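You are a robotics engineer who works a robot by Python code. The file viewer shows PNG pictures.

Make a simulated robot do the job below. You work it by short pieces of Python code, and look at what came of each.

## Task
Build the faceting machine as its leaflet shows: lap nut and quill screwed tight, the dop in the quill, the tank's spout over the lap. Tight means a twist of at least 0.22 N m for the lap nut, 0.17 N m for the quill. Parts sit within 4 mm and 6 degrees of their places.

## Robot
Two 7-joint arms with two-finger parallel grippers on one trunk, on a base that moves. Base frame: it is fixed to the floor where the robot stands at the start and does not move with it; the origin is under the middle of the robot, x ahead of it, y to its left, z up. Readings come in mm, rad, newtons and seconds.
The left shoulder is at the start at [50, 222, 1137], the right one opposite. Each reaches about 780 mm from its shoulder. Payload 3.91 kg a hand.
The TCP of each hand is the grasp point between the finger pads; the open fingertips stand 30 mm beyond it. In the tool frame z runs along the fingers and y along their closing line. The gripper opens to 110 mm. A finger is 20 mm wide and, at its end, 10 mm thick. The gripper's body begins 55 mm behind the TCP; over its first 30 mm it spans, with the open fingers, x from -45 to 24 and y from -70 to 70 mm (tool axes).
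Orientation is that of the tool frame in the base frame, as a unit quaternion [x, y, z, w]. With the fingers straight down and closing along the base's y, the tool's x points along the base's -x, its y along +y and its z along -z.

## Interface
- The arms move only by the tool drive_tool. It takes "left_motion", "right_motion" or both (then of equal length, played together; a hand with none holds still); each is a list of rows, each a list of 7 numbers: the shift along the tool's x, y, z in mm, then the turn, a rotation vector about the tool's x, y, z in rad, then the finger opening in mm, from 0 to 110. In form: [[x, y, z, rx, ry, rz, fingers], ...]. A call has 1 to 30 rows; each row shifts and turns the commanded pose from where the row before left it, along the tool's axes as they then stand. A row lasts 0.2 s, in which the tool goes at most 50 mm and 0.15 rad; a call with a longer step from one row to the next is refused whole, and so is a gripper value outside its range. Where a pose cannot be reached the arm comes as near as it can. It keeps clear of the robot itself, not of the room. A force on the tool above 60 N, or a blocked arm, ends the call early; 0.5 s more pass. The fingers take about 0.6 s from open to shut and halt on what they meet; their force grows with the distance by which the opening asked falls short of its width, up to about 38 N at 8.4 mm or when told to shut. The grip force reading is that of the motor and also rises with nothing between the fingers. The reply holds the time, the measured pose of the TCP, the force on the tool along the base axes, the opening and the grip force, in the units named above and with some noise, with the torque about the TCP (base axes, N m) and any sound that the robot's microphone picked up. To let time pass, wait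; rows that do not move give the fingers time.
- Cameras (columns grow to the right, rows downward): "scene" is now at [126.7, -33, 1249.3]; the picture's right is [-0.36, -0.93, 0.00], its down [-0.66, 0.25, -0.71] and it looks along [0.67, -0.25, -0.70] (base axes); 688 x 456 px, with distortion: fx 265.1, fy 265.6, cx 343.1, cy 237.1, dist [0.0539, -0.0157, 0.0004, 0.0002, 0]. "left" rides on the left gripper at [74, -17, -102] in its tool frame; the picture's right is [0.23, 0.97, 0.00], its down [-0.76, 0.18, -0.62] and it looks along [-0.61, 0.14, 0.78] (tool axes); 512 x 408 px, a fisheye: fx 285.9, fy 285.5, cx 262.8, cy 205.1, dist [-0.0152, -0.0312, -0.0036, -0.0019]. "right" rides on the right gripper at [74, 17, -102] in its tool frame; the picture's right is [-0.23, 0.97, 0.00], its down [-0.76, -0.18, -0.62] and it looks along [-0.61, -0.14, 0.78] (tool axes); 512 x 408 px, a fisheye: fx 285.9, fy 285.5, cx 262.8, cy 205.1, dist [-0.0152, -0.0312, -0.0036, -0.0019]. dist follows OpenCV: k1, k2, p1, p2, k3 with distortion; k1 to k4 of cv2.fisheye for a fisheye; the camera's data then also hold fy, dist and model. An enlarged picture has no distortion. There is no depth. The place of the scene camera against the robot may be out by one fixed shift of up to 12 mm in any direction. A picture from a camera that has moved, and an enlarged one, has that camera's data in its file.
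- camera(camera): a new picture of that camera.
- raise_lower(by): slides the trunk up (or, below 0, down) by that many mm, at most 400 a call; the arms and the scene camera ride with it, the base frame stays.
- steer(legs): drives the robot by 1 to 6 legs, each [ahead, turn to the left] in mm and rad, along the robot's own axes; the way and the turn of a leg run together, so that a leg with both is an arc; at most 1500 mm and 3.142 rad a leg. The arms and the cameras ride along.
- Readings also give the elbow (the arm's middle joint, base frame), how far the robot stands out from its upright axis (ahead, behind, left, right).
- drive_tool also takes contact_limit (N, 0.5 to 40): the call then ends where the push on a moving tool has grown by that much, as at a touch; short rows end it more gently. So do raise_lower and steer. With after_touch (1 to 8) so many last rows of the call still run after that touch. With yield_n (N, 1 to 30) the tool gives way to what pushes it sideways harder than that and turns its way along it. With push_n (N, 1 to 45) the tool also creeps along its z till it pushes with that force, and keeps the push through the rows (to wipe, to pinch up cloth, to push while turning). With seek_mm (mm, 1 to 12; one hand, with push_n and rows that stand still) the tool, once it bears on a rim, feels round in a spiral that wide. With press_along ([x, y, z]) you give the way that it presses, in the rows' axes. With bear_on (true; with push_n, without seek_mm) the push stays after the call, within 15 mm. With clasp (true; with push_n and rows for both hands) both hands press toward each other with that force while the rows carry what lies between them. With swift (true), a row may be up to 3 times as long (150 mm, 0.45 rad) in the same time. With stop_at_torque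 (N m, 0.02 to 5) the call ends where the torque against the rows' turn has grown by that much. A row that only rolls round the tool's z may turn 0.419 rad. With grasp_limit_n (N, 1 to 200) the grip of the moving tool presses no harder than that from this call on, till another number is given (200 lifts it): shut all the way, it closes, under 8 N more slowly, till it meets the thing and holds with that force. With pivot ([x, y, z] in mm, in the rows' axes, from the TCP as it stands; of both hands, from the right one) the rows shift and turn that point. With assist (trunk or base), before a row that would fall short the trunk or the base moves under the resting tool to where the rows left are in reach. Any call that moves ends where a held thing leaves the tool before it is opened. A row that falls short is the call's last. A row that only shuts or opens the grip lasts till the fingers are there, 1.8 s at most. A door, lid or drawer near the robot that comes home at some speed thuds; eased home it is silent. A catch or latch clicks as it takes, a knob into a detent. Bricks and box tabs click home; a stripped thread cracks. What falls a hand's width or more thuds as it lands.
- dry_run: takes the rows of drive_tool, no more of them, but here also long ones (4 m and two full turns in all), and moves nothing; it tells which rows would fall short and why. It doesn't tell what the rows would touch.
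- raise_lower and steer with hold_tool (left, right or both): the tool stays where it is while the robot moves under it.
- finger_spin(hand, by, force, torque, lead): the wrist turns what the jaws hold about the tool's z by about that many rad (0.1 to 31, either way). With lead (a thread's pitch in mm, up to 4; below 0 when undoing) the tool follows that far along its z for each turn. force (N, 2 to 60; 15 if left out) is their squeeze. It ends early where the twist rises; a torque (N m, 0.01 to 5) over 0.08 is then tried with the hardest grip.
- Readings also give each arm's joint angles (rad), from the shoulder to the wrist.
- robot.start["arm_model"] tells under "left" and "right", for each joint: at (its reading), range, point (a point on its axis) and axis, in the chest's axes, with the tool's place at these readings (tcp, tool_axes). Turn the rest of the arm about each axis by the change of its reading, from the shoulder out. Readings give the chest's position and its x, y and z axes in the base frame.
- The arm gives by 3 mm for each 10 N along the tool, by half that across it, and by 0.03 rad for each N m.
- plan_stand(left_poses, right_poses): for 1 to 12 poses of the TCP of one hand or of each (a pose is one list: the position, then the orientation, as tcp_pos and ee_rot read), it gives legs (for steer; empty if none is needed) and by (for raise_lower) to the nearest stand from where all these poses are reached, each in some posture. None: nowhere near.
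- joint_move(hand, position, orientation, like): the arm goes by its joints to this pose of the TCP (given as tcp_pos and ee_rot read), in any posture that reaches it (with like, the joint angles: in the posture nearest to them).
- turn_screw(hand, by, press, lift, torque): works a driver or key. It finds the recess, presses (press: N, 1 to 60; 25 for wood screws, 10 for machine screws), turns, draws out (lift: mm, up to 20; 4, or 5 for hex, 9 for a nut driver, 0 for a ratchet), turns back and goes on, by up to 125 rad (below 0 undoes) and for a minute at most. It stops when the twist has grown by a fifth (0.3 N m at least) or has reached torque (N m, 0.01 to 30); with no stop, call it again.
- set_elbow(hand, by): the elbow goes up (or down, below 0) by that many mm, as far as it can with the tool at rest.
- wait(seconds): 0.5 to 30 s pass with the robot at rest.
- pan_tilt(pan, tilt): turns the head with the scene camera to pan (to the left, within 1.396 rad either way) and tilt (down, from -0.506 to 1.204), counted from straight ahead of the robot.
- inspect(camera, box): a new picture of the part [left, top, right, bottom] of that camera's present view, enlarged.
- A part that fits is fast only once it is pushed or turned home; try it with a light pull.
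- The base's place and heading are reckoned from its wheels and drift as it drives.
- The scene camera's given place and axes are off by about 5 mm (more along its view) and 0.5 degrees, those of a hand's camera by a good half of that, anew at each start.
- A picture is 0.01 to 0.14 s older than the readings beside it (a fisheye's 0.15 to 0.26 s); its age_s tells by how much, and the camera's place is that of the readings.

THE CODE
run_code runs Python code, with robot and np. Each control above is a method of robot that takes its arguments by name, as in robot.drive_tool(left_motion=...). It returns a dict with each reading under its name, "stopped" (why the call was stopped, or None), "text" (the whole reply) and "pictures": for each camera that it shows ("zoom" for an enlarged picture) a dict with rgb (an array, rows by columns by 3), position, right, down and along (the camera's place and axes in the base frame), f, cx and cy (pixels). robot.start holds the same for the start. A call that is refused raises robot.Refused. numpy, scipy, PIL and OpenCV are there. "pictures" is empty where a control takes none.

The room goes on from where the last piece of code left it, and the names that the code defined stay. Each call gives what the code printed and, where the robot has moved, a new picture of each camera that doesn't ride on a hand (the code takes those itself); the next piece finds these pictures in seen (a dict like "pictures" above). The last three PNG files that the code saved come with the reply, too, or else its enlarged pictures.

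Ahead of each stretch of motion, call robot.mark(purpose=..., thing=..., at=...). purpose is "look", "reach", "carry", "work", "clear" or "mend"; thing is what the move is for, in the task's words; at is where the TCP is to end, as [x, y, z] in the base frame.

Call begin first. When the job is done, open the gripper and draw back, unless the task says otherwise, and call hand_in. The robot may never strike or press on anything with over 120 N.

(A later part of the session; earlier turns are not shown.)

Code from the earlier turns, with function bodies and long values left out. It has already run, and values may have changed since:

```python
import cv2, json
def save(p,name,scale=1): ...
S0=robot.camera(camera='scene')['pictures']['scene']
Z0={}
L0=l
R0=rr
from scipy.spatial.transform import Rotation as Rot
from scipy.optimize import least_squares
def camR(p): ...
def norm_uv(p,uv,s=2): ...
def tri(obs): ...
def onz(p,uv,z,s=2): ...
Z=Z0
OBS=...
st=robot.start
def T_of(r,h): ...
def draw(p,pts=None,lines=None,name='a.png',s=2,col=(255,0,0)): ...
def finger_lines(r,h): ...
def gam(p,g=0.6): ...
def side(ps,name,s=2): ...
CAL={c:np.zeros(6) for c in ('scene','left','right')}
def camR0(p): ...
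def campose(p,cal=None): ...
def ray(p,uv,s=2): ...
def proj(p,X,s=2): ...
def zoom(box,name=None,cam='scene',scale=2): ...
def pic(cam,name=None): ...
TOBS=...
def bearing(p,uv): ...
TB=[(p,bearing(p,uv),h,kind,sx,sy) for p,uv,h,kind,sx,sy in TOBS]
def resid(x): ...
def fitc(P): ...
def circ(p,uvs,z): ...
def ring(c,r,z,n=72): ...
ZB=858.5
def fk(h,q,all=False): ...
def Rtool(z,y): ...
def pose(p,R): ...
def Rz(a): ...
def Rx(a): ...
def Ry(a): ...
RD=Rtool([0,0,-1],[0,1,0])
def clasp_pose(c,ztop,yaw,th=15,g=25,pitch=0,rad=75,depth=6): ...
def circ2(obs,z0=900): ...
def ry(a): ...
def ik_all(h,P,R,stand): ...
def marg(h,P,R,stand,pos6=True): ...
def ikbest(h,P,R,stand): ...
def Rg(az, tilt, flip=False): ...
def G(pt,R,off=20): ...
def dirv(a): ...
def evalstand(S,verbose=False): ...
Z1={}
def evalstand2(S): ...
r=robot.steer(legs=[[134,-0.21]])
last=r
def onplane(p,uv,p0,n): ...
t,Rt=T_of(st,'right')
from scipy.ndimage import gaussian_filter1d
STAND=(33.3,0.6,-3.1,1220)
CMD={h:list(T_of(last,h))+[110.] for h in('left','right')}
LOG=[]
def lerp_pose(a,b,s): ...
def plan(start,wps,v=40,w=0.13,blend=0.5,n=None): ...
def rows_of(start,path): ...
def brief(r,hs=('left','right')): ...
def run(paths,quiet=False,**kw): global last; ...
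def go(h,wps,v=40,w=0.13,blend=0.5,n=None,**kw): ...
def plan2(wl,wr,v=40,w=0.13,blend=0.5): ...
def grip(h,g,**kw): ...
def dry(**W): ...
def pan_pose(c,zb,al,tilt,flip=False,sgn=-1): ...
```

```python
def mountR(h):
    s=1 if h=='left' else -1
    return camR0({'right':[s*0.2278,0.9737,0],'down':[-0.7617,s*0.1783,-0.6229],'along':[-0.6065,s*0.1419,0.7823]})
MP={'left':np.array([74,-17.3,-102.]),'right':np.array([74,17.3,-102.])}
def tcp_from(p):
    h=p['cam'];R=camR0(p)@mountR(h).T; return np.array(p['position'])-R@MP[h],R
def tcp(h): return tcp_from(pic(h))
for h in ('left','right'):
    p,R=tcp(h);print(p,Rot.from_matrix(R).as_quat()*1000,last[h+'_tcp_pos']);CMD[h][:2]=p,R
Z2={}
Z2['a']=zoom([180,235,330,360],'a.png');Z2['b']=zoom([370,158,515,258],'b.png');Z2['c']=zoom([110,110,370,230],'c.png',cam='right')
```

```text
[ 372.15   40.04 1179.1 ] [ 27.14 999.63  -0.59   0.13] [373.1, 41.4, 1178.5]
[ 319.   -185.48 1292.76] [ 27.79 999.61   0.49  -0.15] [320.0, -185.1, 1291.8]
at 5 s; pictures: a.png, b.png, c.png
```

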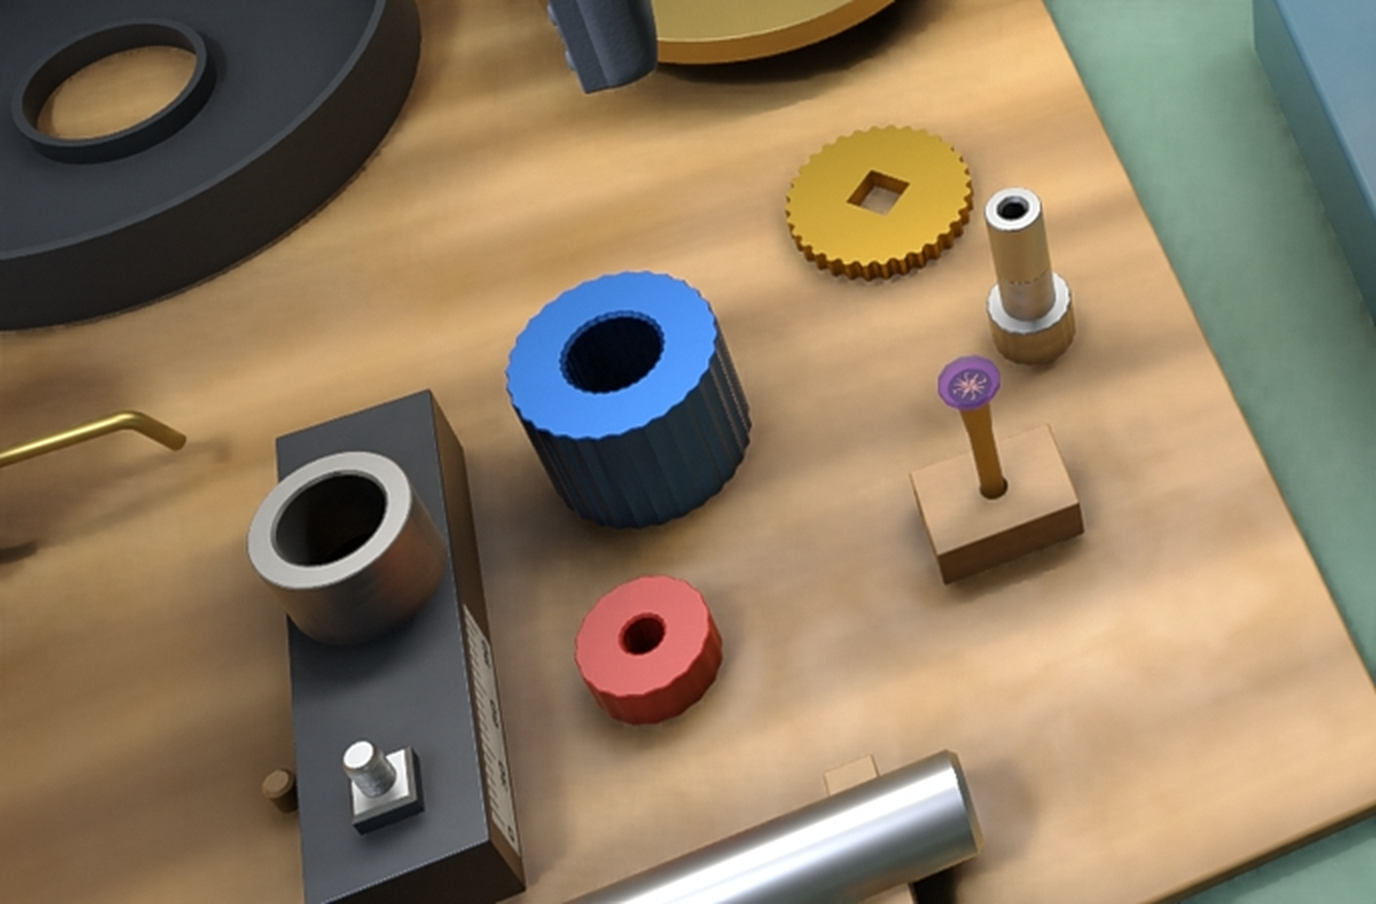

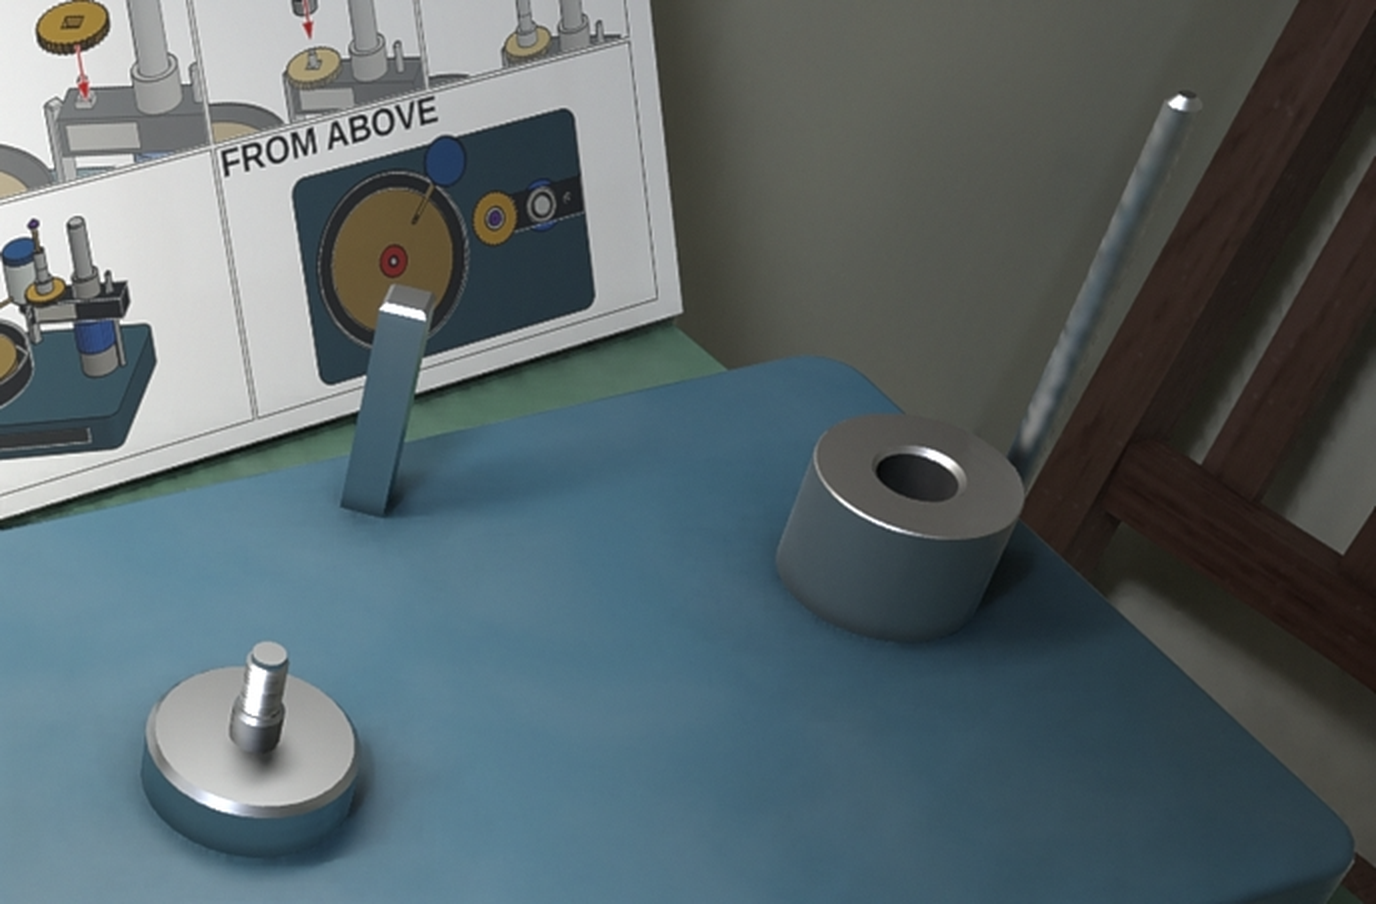

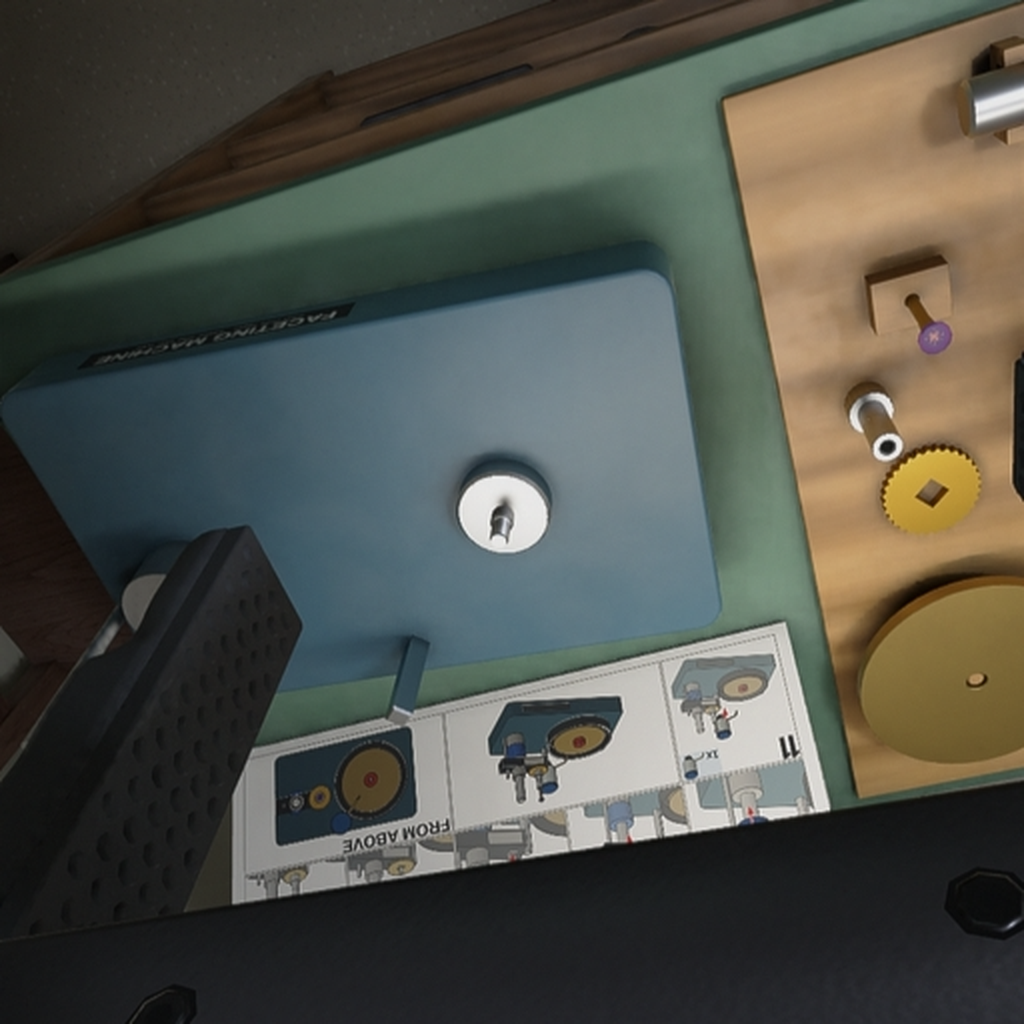

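```python
def add(p,**kw):
    for k,u in kw.items(): OBS.setdefault(k,[]).append((p,u))
add(Z2['a'],nut=(642,635),stud=(361,753),sleeve=(330,518),headA=(489,841),headAb=(525,890),headC=(429,390),headD=(276,437),gearA=(870,170),gearB=(910,182),gearC=(885,216),gearD=(846,203),quill=(1013,208),blkA=(910,474),blkB=(937,555),blkC=(1080,502),blkBb=(944,585),collar=(613,352))
add(Z2['b'],spindle=(269,654),postL=(341,507),postR=(385,516),posttop=(407,297),socket=(920,474),rod=(1186,95))
add(Z2['c'],spindle=(498,546),postL=(429,643),postR=(411,635),posttop=(398,716),quill=(887,447),blkB=(950,266),blkC=(871,286),lap=(976,680),gearA=(933,507),gearC=(931,479))
add(Z1['a'],lap=(1043,296),collar=(908,724),quill=(1297,606),gearA=(1160,572),gearB=(1198,585),gearC=(1175,617),gearD=(1137,602),headC=(732,757),headD=(587,795))
add(Z1['b'],spindle=(260,609),postL=(342,482),postR=(384,492),posttop=(413,274),socket=(916,462),rod=(1188,91))
add(Z['f'],rod=(942,94),socket=(583,600));add(Z['b'],lap=(574,153));add(Z['l1'],collar=(678,723))
for z in list(Z0.values())+list(Z1.values())+[S0,L0,R0]: z['old']=True
def BA(show=True,sig=0.0007):
    global PTS,DRIFT
    names=list(OBS);X0=np.array([tri(OBS[k])[0] for k in names])
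    OB=[(i,p,bearing(p,uv)) for i,k in enumerate(names) for p,uv in OBS[k]]
    def resid(x):
        cal={'scene':x[0:6],'left':x[6:12],'right':x[12:18]}
        w,g,zt,xs,y1,y2,zs=x[18:25]; dT={'left':x[25:28],'right':x[28:31]}; dr=x[31:34];Rd=Rz(dr[2])
        X=x[34:].reshape(-1,3); r=[];cp={}
        for i,p,b in OB:
            if id(p) not in cp:
                o,R=campose(p,cal)
                if p.get('old'): o=Rd@o+[dr[0],dr[1],0];R=Rd@R
                cp[id(p)]=o,R
            o,R=cp[id(p)]; d=R.T@(X[i]-o);n=np.linalg.norm(d); r+=list((d/n-b)/np.hypot(sig,0.15/n))
        for p,b,h,kind,sx,sy in TB:
            t,Rt=T0[h]
            q={'pad':[sx*w,sy*g,zt],'s1':[xs,sy*y1,zs],'s2':[xs,sy*y2,zs]}[kind]
            o,R=campose(p,cal); d=R.T@(t+dT[h]+Rt@q-o); r+=list((d/np.linalg.norm(d)-b)/0.002)
        r+=list(x[0:3]/8)+list(x[3:6]/0.007)+list(x[6:9]/[2,2,3])+list(x[9:12]/0.004)+list(x[12:15]/[2,2,3])+list(x[15:18]/0.004)
        r+=[(w-10)/0.5,(g-55.3)/0.5,(zt-30)/0.3]+list(x[25:31]/0.2)+list(dr/[3,3,0.5])
        return np.array(r)
    x0=np.r_[CAL['scene'],CAL['left'],CAL['right'],10,55.9,30,24,25,46,-64,np.zeros(9),X0.ravel()]
    sol=least_squares(resid,x0,x_scale='jac'); x=sol.x
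    sd=np.sqrt(np.diag(np.linalg.inv(sol.jac.T@sol.jac)))
    print('cost',sol.cost,len(sol.fun),'drift',x[31:34],x[18:31])
    for i,c in enumerate(('scene','left','right')):
        CAL[c]=x[6*i:6*i+6].copy(); print(c,x[6*i:6*i+3],np.degrees(x[6*i+3:6*i+6]),sd[6*i:6*i+3],np.degrees(sd[6*i+3:6*i+6]))
    PTS={k:x[34+3*i:37+3*i] for i,k in enumerate(names)};DRIFT=x[31:34]
    if show:
        for i,k in enumerate(names): print(k,PTS[k],sd[34+3*i:37+3*i])
T0={'left':tcp_from(L0),'right':tcp_from(R0)}
BA()
```

```text
cost 62.36562251696731 426 drift [ 0.29  0.66 -0.2 ] [  9.75  55.62  29.91  23.45  25.2   45.96 -63.77   0.12  -0.06  -0.26  -0.11   0.07   0.29]
scene [-8.43 -1.6  -3.11] [ 0.08 -0.12  0.1 ] [0.47 0.53 0.49] [0.1  0.07 0.06]
left [-0.19 -2.72  2.04] [-0.02  0.38  0.05] [0.28 0.38 0.51] [0.11 0.07 0.07]
right [-1.53 -0.14  4.8 ] [ 0.05  0.22 -0.  ] [0.26 0.4  0.51] [0.1  0.06 0.06]
nut [454.39  28.61 875.32] [1.35 0.45 1.87]
gearA [590.65 -65.17 868.71] [1.21 0.49 1.24]
gearB [581.18 -75.14 868.04] [1.3  0.5  1.34]
gearC [570.6  -64.56 868.52] [1.15 0.48 1.21]
gearD [582.08 -55.   867.47] [1.31 0.5  1.35]
quill [515.34 -94.52 917.33] [1.03 0.42 1.13]
blkA [472.96 -46.61 874.78] [0.93 0.43 1.16]
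blkB [445.72 -46.24 874.98] [0.83 0.4  1.07]
blkC [444.51 -85.95 876.53] [0.95 0.42 1.26]
blkBb [445.95 -46.35 859.24] [0.89 0.42 1.2 ]
stud [428.53  87.77 910.03] [0.87 0.52 1.22]
headA [409.49  68.55 886.81] [0.82 0.48 1.25]
headAb [409.16  68.56 858.63] [0.87 0.5  1.37]
headB [407.95 107.33 890.02] [1.24 0.68 2.02]
headC [543.25  67.51 889.29] [2.21 0.63 2.28]
headD [545.88 107.64 887.15] [2.54 0.89 2.63]
sleeve [490.45  87.58 916.28] [1.87 0.66 2.11]
spindle [ 497.69 -303.11  945.84] [1.09 0.71 1.19]
postL [ 575.98 -381.87  905.17] [1.58 1.09 1.6 ]
postR [ 566.34 -389.5   906.22] [1.55 1.11 1.6 ]
posttop [ 572.78 -387.84  975.49] [1.48 1.06 1.36]
tank [561.58 205.93 951.95] [1.76 1.37 1.57]
collar [522.57  17.5  904.88] [2.17 0.47 2.45]
socket [ 492.06 -499.    940.05] [2.8  3.61 2.89]
rod [ 487.65 -530.88 1045.08] [2.56 3.57 2.02]
lap [711.06 -54.55 896.69] [2.   0.63 1.67]
at 5 s; pictures: none, as the robot has not moved
```

```python
def pan_pose(c,zb,al,tilt=40):
    R=Rg(al-90,tilt); return G(np.r_[c[:2],zb+22]+93.3*dirv(al)-4*dirv(al-90),R,20)
def up(P,dz,g=None): return (P[0]+[0,0,dz],P[1],g)
ZB=859
PG=pan_pose([731,155.5],ZB,220)
print(dry(left=[up(PG,130,40),up(PG,45,30)]))
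robot.mark(purpose='reach',thing='splash pan',at=list(map(float,PG[0])))
r=go('left',[up(PG,130,34),up(PG,45,30)],blend=0.8)
A=pic('left','a.png')
Z3={'l':A,'s':zoom([100,170,320,300],'b.png')}
```

```text
every row is in reach
left tcp [653.1 102.7 940.4] err [-0.74  0.39 -0.92] rot err [-0.08  0.05  0.11] F [-0.3, 0.9, 0.3] M [0.0, -0.01, -0.04] gap 30.9 0.1 q [1.283, 0.621, -1.539, 1.248, -1.574, 0.686, -0.271] elb [349.2, 360.7, 1148.3]
t 9.3 left joints allow a turn about the tool's z of: [2.618, -3.316] | chest position: [33.1, -1.0, 1220.2] | stops so far: 1
at 9 s; pictures: scene, a.png, b.png
```

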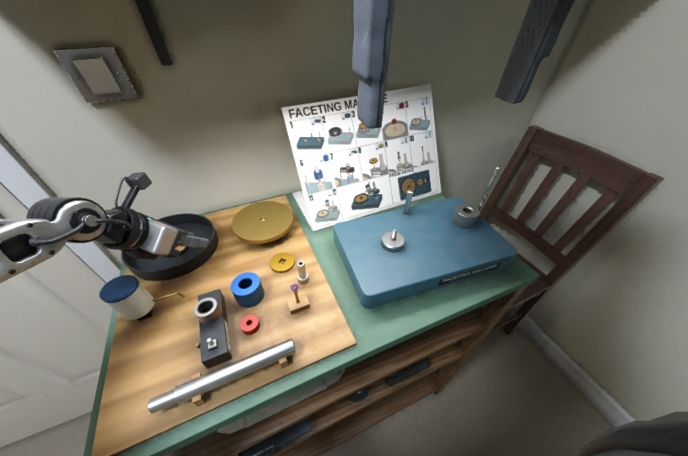

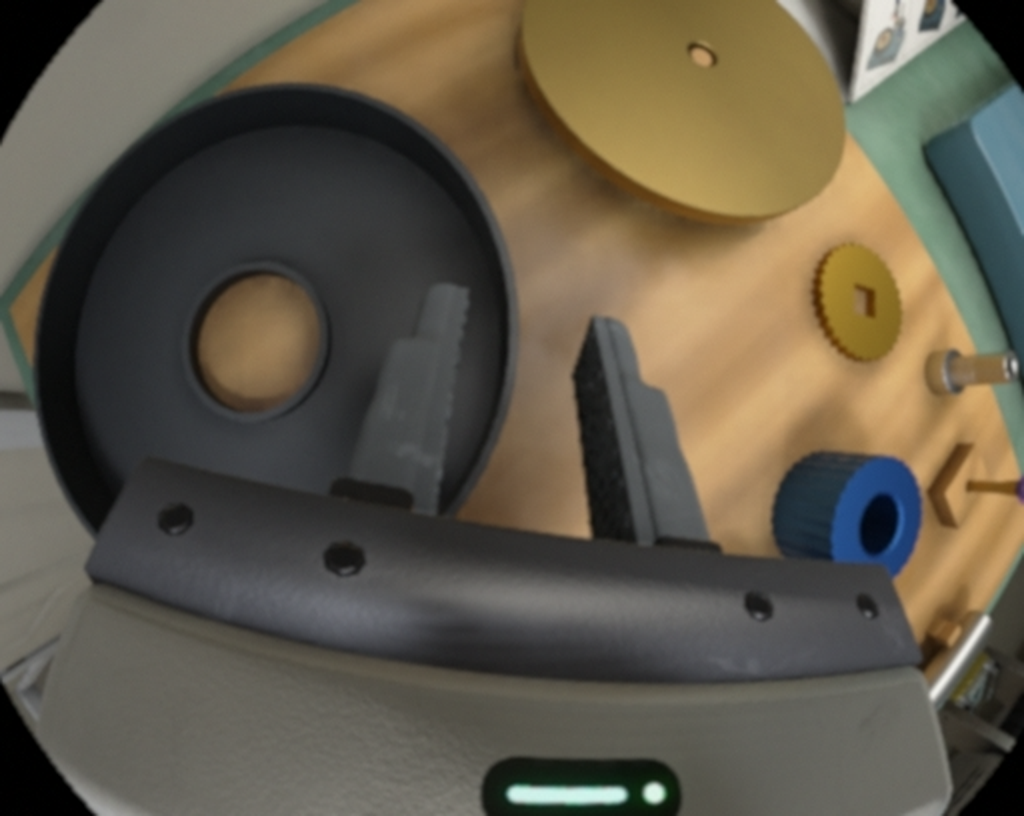

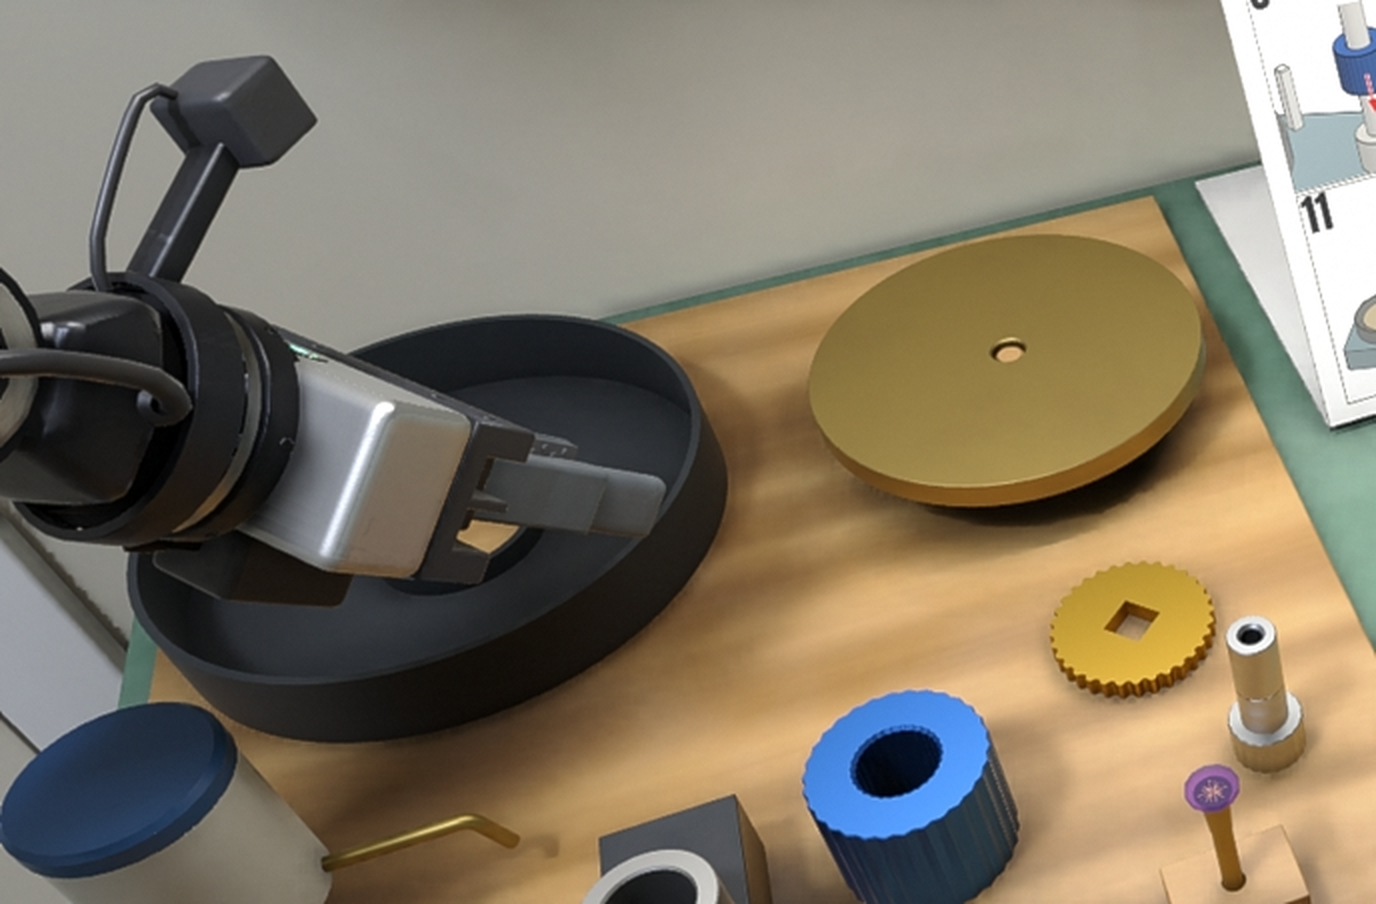

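```python
Z3['a']=zoom([255,0,440,125],'a.png',cam='left');Z3['b']=zoom([380,110,512,300],'b.png',cam='left');Z3['c']=zoom([10,30,275,290],cam='left');save(gam(Z3['c']),'c.png',2)
```

```text
at 9 s; pictures: a.png, b.png, c.png
```

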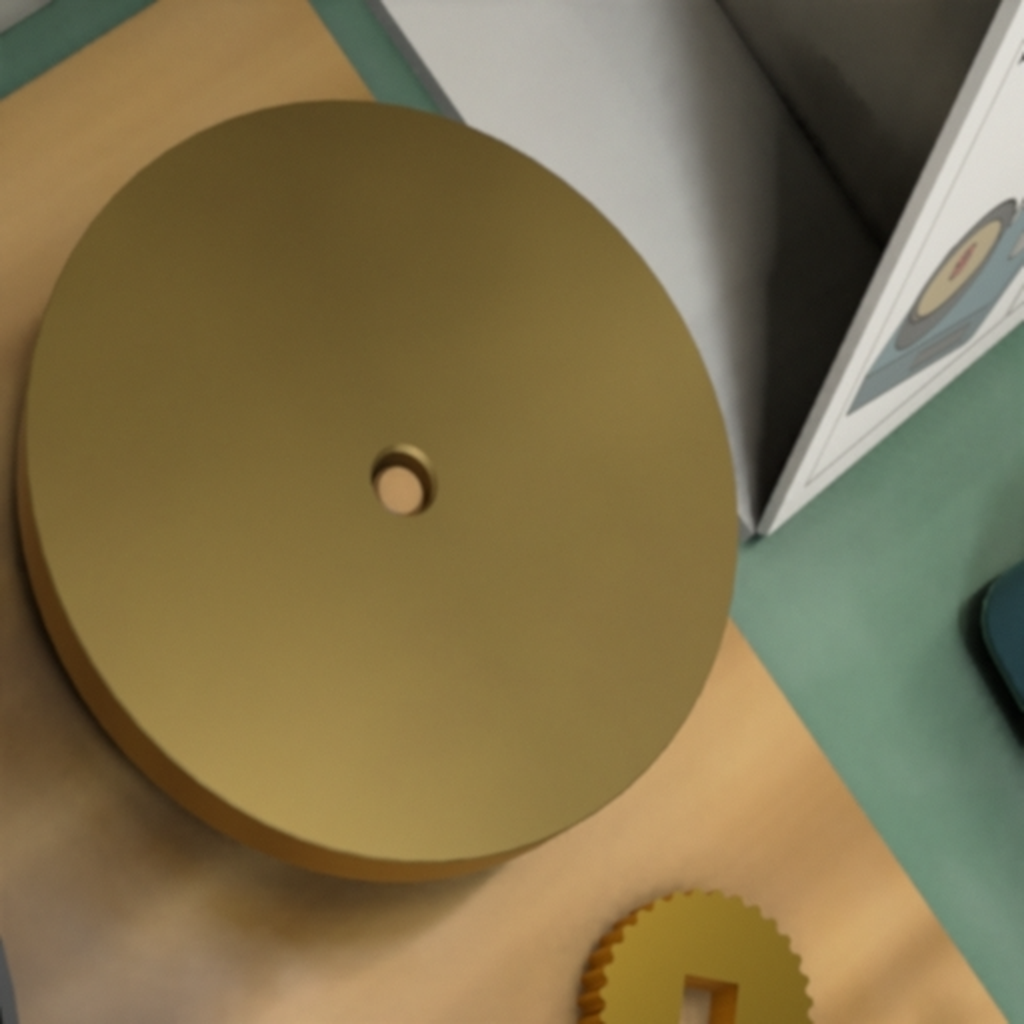

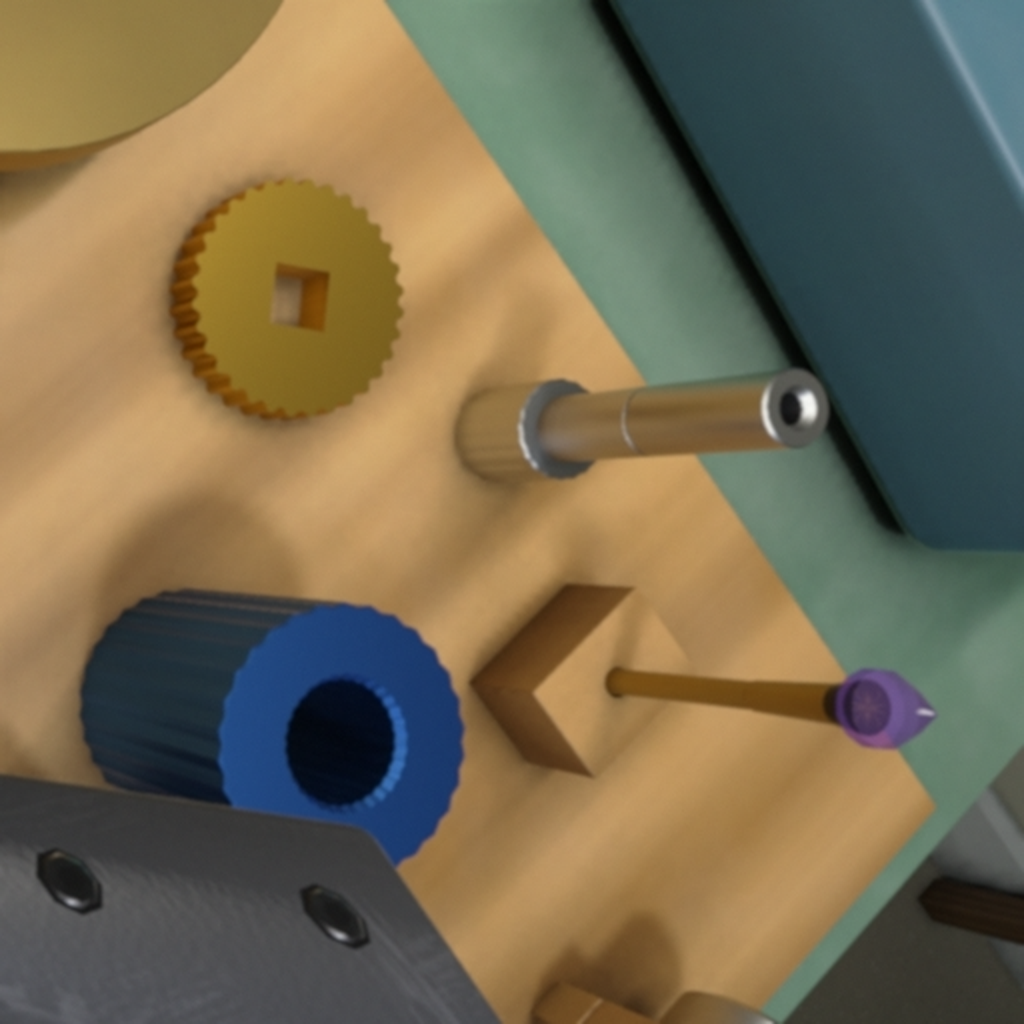

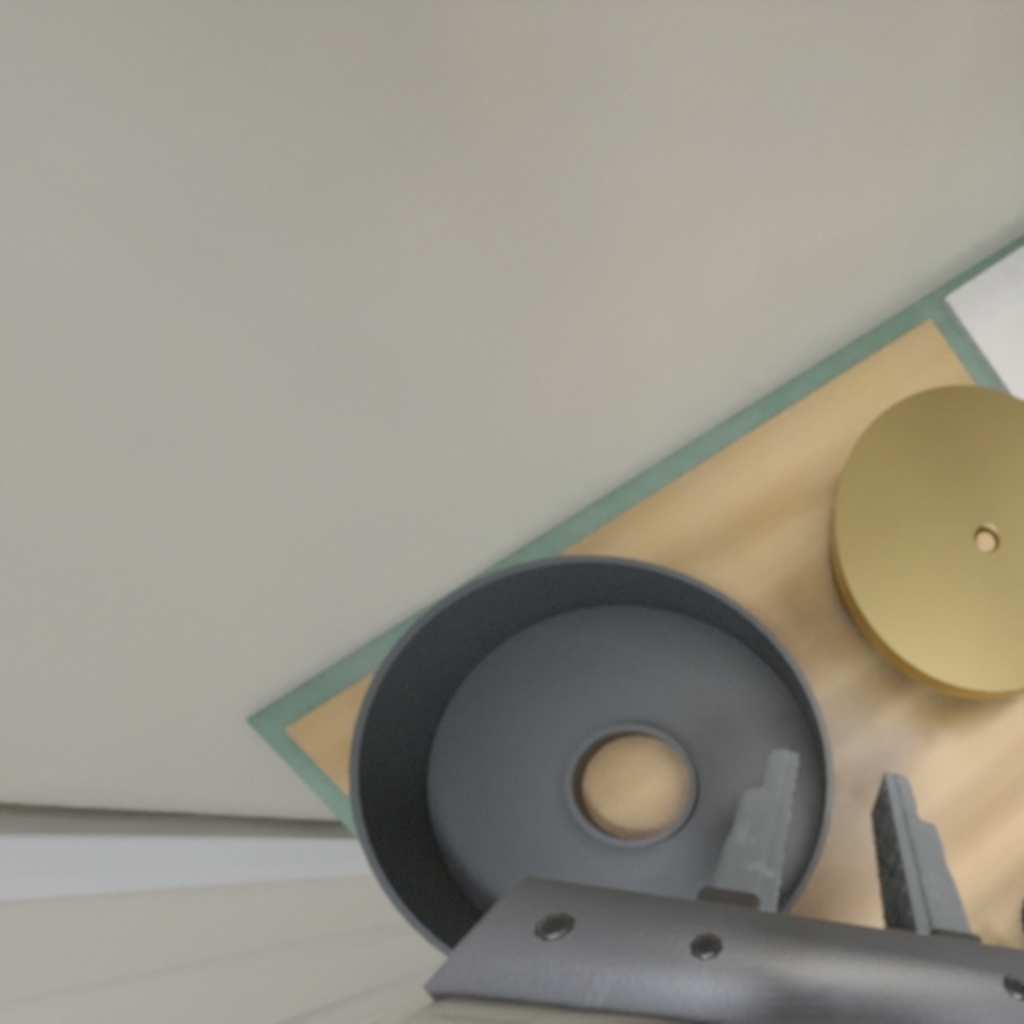

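```python
add(Z3['a'],lap=(404,480),gearA=(685,974),gearB=(739,983))
add(Z3['b'],gearA=(277,262),gearB=(330,272),gearC=(325,332),gearD=(271,323),quill=(797,407),blkA=(533,693),blkB=(594,776),collar=(347,742),gem=(938,713),boardFR=(935,805),dophole=(619,682))
add(Z3['s'],lap=(1008,350),gearA=(1123,601),gearB=(1160,613),gearC=(1139,643),gearD=(1102,631),quill=(1251,634),collar=(897,763),boardBR=(1153,197),gem=(1211,771))
add(Z3['c'],boardBR=(932,319));add(Z2['c'],boardFR=(721,101),boardBR=(860,799));add(Z['r1'],dophole=(373,317));add(Z2['a'],dophole=(993,488))
OBS['gem']=[(Z3['b'],(884,708)),(Z3['s'],(1212,788)),(Z2['a'],(969,382)),(Z['r1'],(423,420))]
OBS['spindle']=[o for o in OBS['spindle'] if o[0] is not Z2['c']]
BA()
rimS=[(360,352),(440,325),(520,314),(600,323),(660,352),(692,392),(700,440),(690,480),(500,622),(400,668),(300,685),(210,676),(150,640),(127,580)]
rimL=[(449,953),(390,895),(351,800),(362,710),(420,620),(500,572),(590,555),(690,574),(780,640),(825,730),(831,810),(795,900)]
print('pan rim',circ2([(Z3['s'],rimS),(Z3['c'],rimL)]))
print('pan bottom',circ(Z3['s'],[(240,728),(330,742),(430,732),(530,697),(620,645),(690,575),(727,490)],859))
lapS=[(808,390),(835,325),(910,266),(1000,238),(1080,236),(1160,265),(1200,325),(1180,390),(1110,448),(1020,481),(940,487),(870,470),(825,435)]
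lapL=[(27,430),(50,300),(130,178),(250,110),(350,99),(470,126),(600,207),(690,330),(737,500),(720,650),(650,770),(540,840),(410,862),(280,832),(150,740),(65,600)]
print('lap',circ2([(Z3['s'],lapS),(Z3['a'],lapL)]))
print('lap bottom',circ2([(Z3['s'],[(850,472),(900,497),(970,507),(1060,492),(1140,452),(1190,400)]),(Z3['a'],[(18,490),(45,600),(100,710),(200,818),(300,868),(400,882),(480,870)])]))
```

```text
cost 91.79926294608501 513 drift [-0.32  0.82 -0.19] [  9.74  55.65  30.03  22.62  25.33  46.19 -63.69  -0.16  -0.05  -0.24  -0.    -0.01   0.22]
scene [-8.33 -2.84 -3.57] [-0.3  -0.08  0.03] [0.42 0.4  0.48] [0.04 0.05 0.05]
left [-0.57 -2.01  1.92] [0.37 0.57 0.17] [0.26 0.3  0.49] [0.05 0.04 0.05]
right [-1.3   0.77  5.17] [ 0.4   0.14 -0.03] [0.25 0.32 0.5 ] [0.04 0.04 0.05]
nut [452.73  29.31 873.1 ] [1.17 0.32 1.8 ]
gearA [590.12 -64.71 864.68] [0.27 0.32 0.57]
gearB [579.68 -74.69 864.86] [0.28 0.33 0.57]
gearC [569.49 -64.14 864.9 ] [0.3  0.32 0.58]
gearD [580.14 -54.29 864.66] [0.3  0.32 0.58]
quill [514.62 -94.22 914.08] [0.31 0.31 0.55]
blkA [471.72 -46.18 871.81] [0.29 0.31 0.59]
blkB [444.71 -45.95 871.72] [0.28 0.3  0.59]
blkC [442.74 -85.66 874.48] [0.65 0.34 1.13]
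blkBb [444.14 -45.89 856.97] [0.6  0.34 1.06]
stud [427.14  88.67 907.96] [0.65 0.39 1.12]
headA [407.84  69.38 884.8 ] [0.58 0.37 1.13]
headAb [407.35  69.45 856.44] [0.59 0.38 1.23]
headB [406.2  108.31 888.28] [1.09 0.59 1.97]
headC [541.84  68.39 886.56] [2.05 0.47 2.23]
headD [544.52 108.68 884.38] [2.38 0.75 2.58]
sleeve [489.36  88.51 913.85] [1.74 0.54 2.07]
spindle [ 493.83 -301.54  946.04] [1.21 0.89 1.37]
postL [ 574.94 -382.53  901.76] [1.3  1.01 1.44]
postR [ 565.26 -390.17  902.88] [1.28 1.03 1.44]
posttop [ 572.07 -388.47  972.44] [1.26 0.99 1.21]
tank [560.86 207.18 949.25] [1.61 1.22 1.49]
collar [521.98  18.06 901.29] [0.27 0.27 0.56]
socket [ 489.92 -498.58  938.31] [2.71 3.6  2.88]
rod [ 486.27 -530.67 1043.3 ] [2.51 3.56 1.99]
lap [711.76 -53.93 891.46] [0.4  0.42 0.62]
gem [461.04 -65.85 918.22] [0.32 0.31 0.57]
boardFR [ 342.17 -140.83  854.74] [0.45 0.46 0.74]
dophole [458.03 -65.86 872.46] [0.33 0.35 0.61]
boardBR [ 837.68 -140.95  857.57] [0.75 0.66 0.77]
pan rim (array([725.93, 154.06, 892.11,  92.73]), 1.94)
pan bottom (array([730.68, 157.15]), np.float64(96.6), 0.32)
lap (array([711.42, -53.43, 891.98,  75.06]), 0.45)
lap bottom (array([710.75, -53.26, 882.44,  74.91]), 0.43)
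at 9 s; pictures: none, as the robot has not moved
```

```python
ZB=856.5
pb=[(240,728),(330,742),(430,732),(530,697),(620,645),(690,575),(727,490)]
print(circ(Z3['s'],pb,ZB))
rimS=[(360,352),(440,325),(520,314),(600,323),(660,352),(692,392),(700,440),(400,668),(300,685),(210,676),(150,640),(127,580)]
x,res=circ2([(Z3['s'],rimS),(Z3['c'],rimL)]);print(x,res)
for z in (887,889,891): print(z,circ(Z3['s'],rimS,z),circ(Z3['c'],rimL,z))
if res<1:
    PANC=x[:2]
    PG=pan_pose(PANC,ZB+0.5,220)
    robot.mark(purpose='reach',thing='splash pan',at=list(map(float,PG[0])))
    r=go('left',[up(PG,0,18)],v=20)
    if not r['stopped']: r=grip('left',0)
    Z4={'l':pic('left','a.png')}
```

```text
(array([733.67, 158.15]), np.float64(97.11), 0.32)
[726.33 154.26 891.1   93.27] 1.47
887 (array([732.29, 157.61]), np.float64(94.97), 0.97) (array([728.29, 153.72]), np.float64(94.44), 0.43)
889 (array([729.75, 156.77]), np.float64(94.54), 0.97) (array([727.55, 153.35]), np.float64(93.38), 0.43)
891 (array([727.2 , 155.92]), np.float64(94.12), 0.96) (array([726.81, 152.97]), np.float64(92.33), 0.42)
at 9 s; pictures: none, as the robot has not moved
```

```python
add(Z3['c'],boardBL=(286,731),tableBL=(249,720),sheet=(945,297));add(Z1['a'],boardBL=(167,353),tableBL=(140,347),boardBR=(1210,141),sheet=(1255,127));add(Z3['s'],sheet=(1196,182))
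FS={c:0. for c in CAL}
def pkey(p): return (p['cam'],)+tuple(np.round(p['position'],1))
def BA(show=True,sig=0.0006,fs=0.004,pt=0.3,pr=0.001):
    global PTS,DRIFT
    cams=('scene','left','right')
    names=list(OBS);X0=np.array([tri(OBS[k])[0] for k in names])
    keys=[];kp=[]
    for k in names:
        for p,u in OBS[k]:
            if pkey(p) not in keys: keys.append(pkey(p));kp.append(p)
    oi=np.array([i for i,k in enumerate(names) for o in OBS[k]]);ok=np.array([keys.index(pkey(p)) for k in names for p,u in OBS[k]])
    on=np.array([norm_uv(p,u)[0] for k in names for p,u in OBS[k]]);osig=np.array([np.hypot(sig*0.5,0.45/p['f']) for k in names for p,u in OBS[k]])
    kc=np.array([cams.index(p['cam']) for p in kp]);nk=len(keys)
    tk=np.array([keys.index(pkey(t[0])) for t in TOBS]);tn=np.array([norm_uv(t[0],t[1])[0] for t in TOBS])
    def un(n,s):
        b=np.c_[n*(1+s[:,None]),np.ones(len(n))];return b/np.linalg.norm(b,axis=1,keepdims=True)
    def resid(x):
        cal=x[:18].reshape(3,6)
        w,g,zt,xs,y1,y2,zs=x[18:25]; f=x[25:28]; dr=x[28:31];Rd=Rz(dr[2])
        E=x[31:31+6*nk].reshape(-1,6);X=x[31+6*nk:].reshape(-1,3);O=[];Rr=[]
        for j,p in enumerate(kp):
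            o,R=campose(p,{p['cam']:cal[kc[j]]+E[j]})
            if p.get('old'): o=Rd@o+[dr[0],dr[1],0];R=Rd@R
            O.append(o);Rr.append(R)
        O=np.array(O);Rr=np.array(Rr)
        d=np.einsum('nij,ni->nj',Rr[ok],X[oi]-O[ok]);n=np.linalg.norm(d,axis=1,keepdims=True)
        r1=(d/n-un(on,f[kc[ok]]))/np.hypot(osig[:,None],0.12/n)
        Q=np.array([T0[h][0]+T0[h][1]@{'pad':[sx*w,sy*g,zt],'s1':[xs,sy*y1,zs],'s2':[xs,sy*y2,zs]}[kind] for _,_,h,kind,sx,sy in TOBS])@Rd.T+[dr[0],dr[1],0]
        d=np.einsum('nij,ni->nj',Rr[tk],Q-O[tk]);n=np.linalg.norm(d,axis=1,keepdims=True)
        r2=(d/n-un(tn,f[kc[tk]]))/0.002
        return np.r_[r1.ravel(),r2.ravel(),x[0:3]/8,x[3:6]/0.007,x[6:9]/[2,2,3],x[9:12]/0.005,x[12:15]/[2,2,3],x[15:18]/0.005,(w-10)/0.5,(g-55.3)/0.5,(zt-30)/0.3,f/fs,dr/[3,3,0.5],(E/([pt]*3+[pr]*3)).ravel()]
    x0=np.r_[CAL['scene'],CAL['left'],CAL['right'],10,55.9,30,24,25,46,-64,np.zeros(6+6*nk),X0.ravel()]
    sol=least_squares(resid,x0,x_scale='jac'); x=sol.x
    sd=np.sqrt(np.diag(np.linalg.inv(sol.jac.T@sol.jac)));o=31+6*nk
    print('cost',sol.cost,len(sol.fun),'drift',x[28:31],x[18:25],'f%',x[25:28]*100)
    for i,c in enumerate(cams):
        CAL[c]=x[6*i:6*i+6].copy(); print(c,x[6*i:6*i+3],np.degrees(x[6*i+3:6*i+6]),sd[6*i:6*i+3],np.degrees(sd[6*i+3:6*i+6]))
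    PTS={k:x[o+3*i:o+3+3*i] for i,k in enumerate(names)};DRIFT=x[28:31]
    if show:
        for j,k in enumerate(keys): print(k[0],np.array(k[1:]),x[31+6*j:34+6*j],np.degrees(x[34+6*j:37+6*j]))
        e=np.linalg.norm(sol.fun[:3*len(oi)].reshape(-1,3),axis=1)
        print([(names[oi[i]],keys[ok[i]][0],int(ok[i]),round(float(e[i]),1)) for i in np.argsort(-e)[:8]])
        for i,k in enumerate(names):
            if show is True or k in show: print(k,PTS[k],sd[o+3*i:o+3+3*i])
sh=['boardBL','boardBR','boardFR','headAb','blkBb','lap','spindle','socket','quill']
BA(sh);BA(sh,fs=1e-6)
```

```text
cost 84.56600446578527 582 drift [-0.72  0.45 -0.19] [  9.75  55.7   30.12  22.82  25.38  46.28 -63.9 ] f% [-0.19 -0.62 -0.07]
scene [-8.54 -2.74 -3.74] [-0.31 -0.03  0.12] [0.52 0.49 0.79] [0.07 0.08 0.06]
left [-0.31 -1.84  0.41] [0.38 0.46 0.13] [0.36 0.39 0.65] [0.07 0.07 0.07]
right [-1.21  0.68  5.16] [0.4  0.09 0.02] [0.33 0.39 0.64] [0.07 0.07 0.07]
scene [ 126.7  -33.  1249.3] [ 0.   -0.18  0.07] [-0.01 -0.04 -0.01]
left [ 262.3   42.7 1197. ] [-0.01  0.05  0.57] [0.01 0.   0.03]
scene [ 157.6  -40.8 1332.9] [ 0.06  0.12 -0.24] [-0.02  0.02 -0.  ]
right [ 223.8 -151.4 1308.3] [-0.04 -0.06 -0.25] [0.02 0.02 0.03]
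right [ 246.1 -164.2 1394.8] [0.01 0.08 0.31] [-0.01 -0.01 -0.03]
scene [ 127.   -33.  1332.9] [-0.12 -0.05  0.18] [ 0.03 -0.01  0.  ]
left [ 660.   121.1 1068. ] [-0.   -0.09 -0.57] [ 0.    0.02 -0.03]
scene [ 157.6  -40.7 1332.1] [ 0.04  0.11 -0.02] [-0.01  0.03  0.02]
[('boardBR', 'right', 4, 2.9), ('gearA', 'scene', 0, 2.1), ('stud', 'right', 3, 2.1), ('posttop', 'right', 4, 1.9), ('tableBL', 'left', 6, 1.8), ('headA', 'right', 3, 1.8), ('gearC', 'scene', 0, 1.8), ('boardBR', 'scene', 5, 1.7)]
quill [514.46 -94.78 914.07] [0.51 0.46 0.67]
blkBb [443.84 -46.27 857.13] [0.64 0.46 0.99]
headAb [406.87  68.78 857.37] [0.74 0.49 1.32]
spindle [ 493.68 -302.11  945.32] [1.11 0.93 1.21]
socket [ 489.15 -498.37  937.99] [2.27 3.02 2.37]
lap [712.33 -54.9  890.97] [0.61 0.56 0.76]
boardFR [ 342.47 -141.18  854.44] [0.73 0.67 1.03]
boardBR [ 839.43 -142.96  855.18] [1.4  0.81 1.22]
boardBL [836.78 252.41 860.47] [2.69 1.57 2.35]
cost 90.41977940963476 582 drift [-0.5   0.54 -0.2 ] [  9.74  55.66  30.07  22.6   25.35  46.21 -63.68] f% [-0. -0.  0.]
scene [-8.52 -2.78 -3.28] [-0.3  -0.03  0.1 ] [0.49 0.48 0.47] [0.07 0.06 0.06]
left [-0.5  -1.65  1.28] [0.39 0.52 0.12] [0.35 0.38 0.53] [0.07 0.06 0.07]
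right [-1.22  0.71  5.5 ] [0.41 0.11 0.02] [0.32 0.39 0.53] [0.07 0.06 0.07]
scene [ 126.7  -33.  1249.3] [ 0.01 -0.13 -0.05] [-0.01 -0.03 -0.03]
left [ 262.3   42.7 1197. ] [-0.02 -0.03  0.6 ] [0.03 0.02 0.03]
scene [ 157.6  -40.8 1332.9] [ 0.09  0.1  -0.18] [-0.02  0.02  0.01]
right [ 223.8 -151.4 1308.3] [-0.04 -0.05 -0.26] [0.03 0.02 0.02]
right [ 246.1 -164.2 1394.8] [0.01 0.07 0.32] [-0.01 -0.01 -0.02]
scene [ 127.   -33.  1332.9] [-0.14 -0.05  0.24] [ 0.03 -0.01  0.  ]
left [ 660.   121.1 1068. ] [ 0.01 -0.01 -0.59] [-0.01  0.   -0.02]
scene [ 157.6  -40.7 1332.1] [ 0.03  0.08 -0.01] [-0.    0.03  0.02]
[('boardBR', 'right', 4, 2.6), ('tableBL', 'left', 6, 2.1), ('gearA', 'scene', 0, 2.0), ('stud', 'right', 3, 2.0), ('gearC', 'scene', 0, 1.9), ('posttop', 'right', 4, 1.9), ('headA', 'right', 3, 1.8), ('boardBR', 'scene', 5, 1.7)]
quill [514.26 -94.67 914.55] [0.49 0.44 0.66]
blkBb [443.59 -46.23 857.66] [0.61 0.45 0.97]
headAb [406.71  68.89 857.55] [0.71 0.49 1.31]
spindle [ 492.9  -301.47  946.5 ] [1.03 0.8  1.1 ]
socket [ 488.21 -497.21  939.44] [2.2  2.87 2.28]
lap [712.2  -54.69 891.39] [0.61 0.54 0.75]
boardFR [ 342.29 -141.03  855.6 ] [0.65 0.65 0.96]
boardBR [ 839.25 -142.73  855.75] [1.37 0.74 1.21]
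boardBL [835.93 252.35 861.29] [2.66 1.54 2.33]
at 9 s; pictures: none, as the robot has not moved
```

```python
from scipy.ndimage import map_coordinates
def edge_pts(p,P,T,rad=4,thr=6):
    # P 3-D points, T their tangents; gives edge pixels (in 2x coordinates) and a mask
    im=cv2.GaussianBlur(np.asarray(p['rgb']).astype(np.float32),(0,0),0.7)
    u=proj(p,P,1);t=proj(p,P+0.1*T,1)-u;t/=np.linalg.norm(t,axis=1,keepdims=True);n=np.c_[t[:,1],-t[:,0]]
    s=np.arange(-rad,rad+.01,0.1);S=u[:,None,:]+s[None,:,None]*n[:,None,:]
    v=np.stack([map_coordinates(im[:,:,c],[S[...,1],S[...,0]],order=3,mode='nearest') for c in range(3)],-1)
    g=np.linalg.norm(np.gradient(v,0.1,axis=1),axis=2);i=g.argmax(1);k=np.arange(len(u))
    ok=(g[k,i]>thr)&(i>0)&(i<len(s)-1)&(u[:,0]>2)&(u[:,1]>2)&(u[:,0]<im.shape[1]-3)&(u[:,1]<im.shape[0]-3)
    return (S[k,i]+0.5)*2-0.5,ok
def rays(p,uv):
    n=norm_uv(p,uv);o,R=campose(p);d=np.c_[n,np.ones(len(n))]@R.T;return o,d/np.linalg.norm(d,axis=1,keepdims=True)
def fit_ring(ps,c,r,z,free='xyr',rads=(6,3,2),thr=6,arcs=None):
    x=np.array([c[0],c[1],z,r],float);idx=['xyzr'.index(k) for k in free]
    if isinstance(ps,dict): ps=[ps]
    for rad in rads:
        RS=[]
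        for j,p in enumerate(ps):
            a=np.radians(np.arange(0,360,3.)) if not arcs or arcs[j] is None else np.radians(np.arange(arcs[j][0],arcs[j][1],3.))
            P=np.c_[x[0]+x[3]*np.cos(a),x[1]+x[3]*np.sin(a),np.full(len(a),x[2])];T=np.c_[-np.sin(a),np.cos(a),0*a]
            uv,ok=edge_pts(p,P,T,rad,thr)
            if ok.any(): RS.append(rays(p,uv[ok]))
        def f(y):
            w=x.copy();w[idx]=y
            return np.concatenate([np.linalg.norm((o+d*((w[2]-o[2])/d[:,2:]))[:,:2]-w[:2],axis=1)-w[3] for o,d in RS])
        so=least_squares(f,x[idx],loss='soft_l1',f_scale=0.3);so=least_squares(f,so.x,loss='cauchy',f_scale=0.2);x[idx]=so.x
    return x,round(float(np.median(np.abs(so.fun))),2),len(so.fun)
for z in (886,888,890):
    a=fit_ring(Z3['s'],circ(Z3['s'],rimS,z)[0],94.5,z);b=fit_ring(Z3['c'],circ(Z3['c'],rimL,z)[0],circ(Z3['c'],rimL,z)[1],z);print(z,a,b)
print(fit_ring([Z3['s'],Z3['a']],[712,-54],75,891.5,'xyzr'))
print(fit_ring(Z3['s'],[712,-54],75,891.5),fit_ring(Z3['a'],[712,-54],75,891.5))
draw(gam(Z3['s']),lines=[ring(b[0][:2],b[0][3],890),ring(b[0][:2],b[0][3],857),ring(b[0][:2],27,857)],name='a.png')
draw(gam(Z3['c']),lines=[ring(b[0][:2],b[0][3],890),ring(b[0][:2],b[0][3]-3,860),ring(b[0][:2],27,857)],name='b.png')
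```

```text
886 (array([734.69, 157.02, 886.  ,  95.46]), 0.19, 104) (array([729.48, 156.57, 886.  ,  94.36]), 0.19, 89)
888 (array([732.14, 156.17, 888.  ,  95.03]), 0.19, 104) (array([728.73, 156.17, 888.  ,  93.32]), 0.17, 89)
890 (array([729.6 , 155.32, 890.  ,  94.61]), 0.19, 104) (array([727.98, 155.77, 890.  ,  92.27]), 0.17, 89)
(array([711.76, -53.47, 891.84,  75.14]), 0.22, 237)
(array([712.67, -54.31, 891.5 ,  75.52]), 0.12, 115) (array([711.76, -53.71, 891.5 ,  75.3 ]), 0.1, 119)
at 9 s; pictures: a.png, b.png
```

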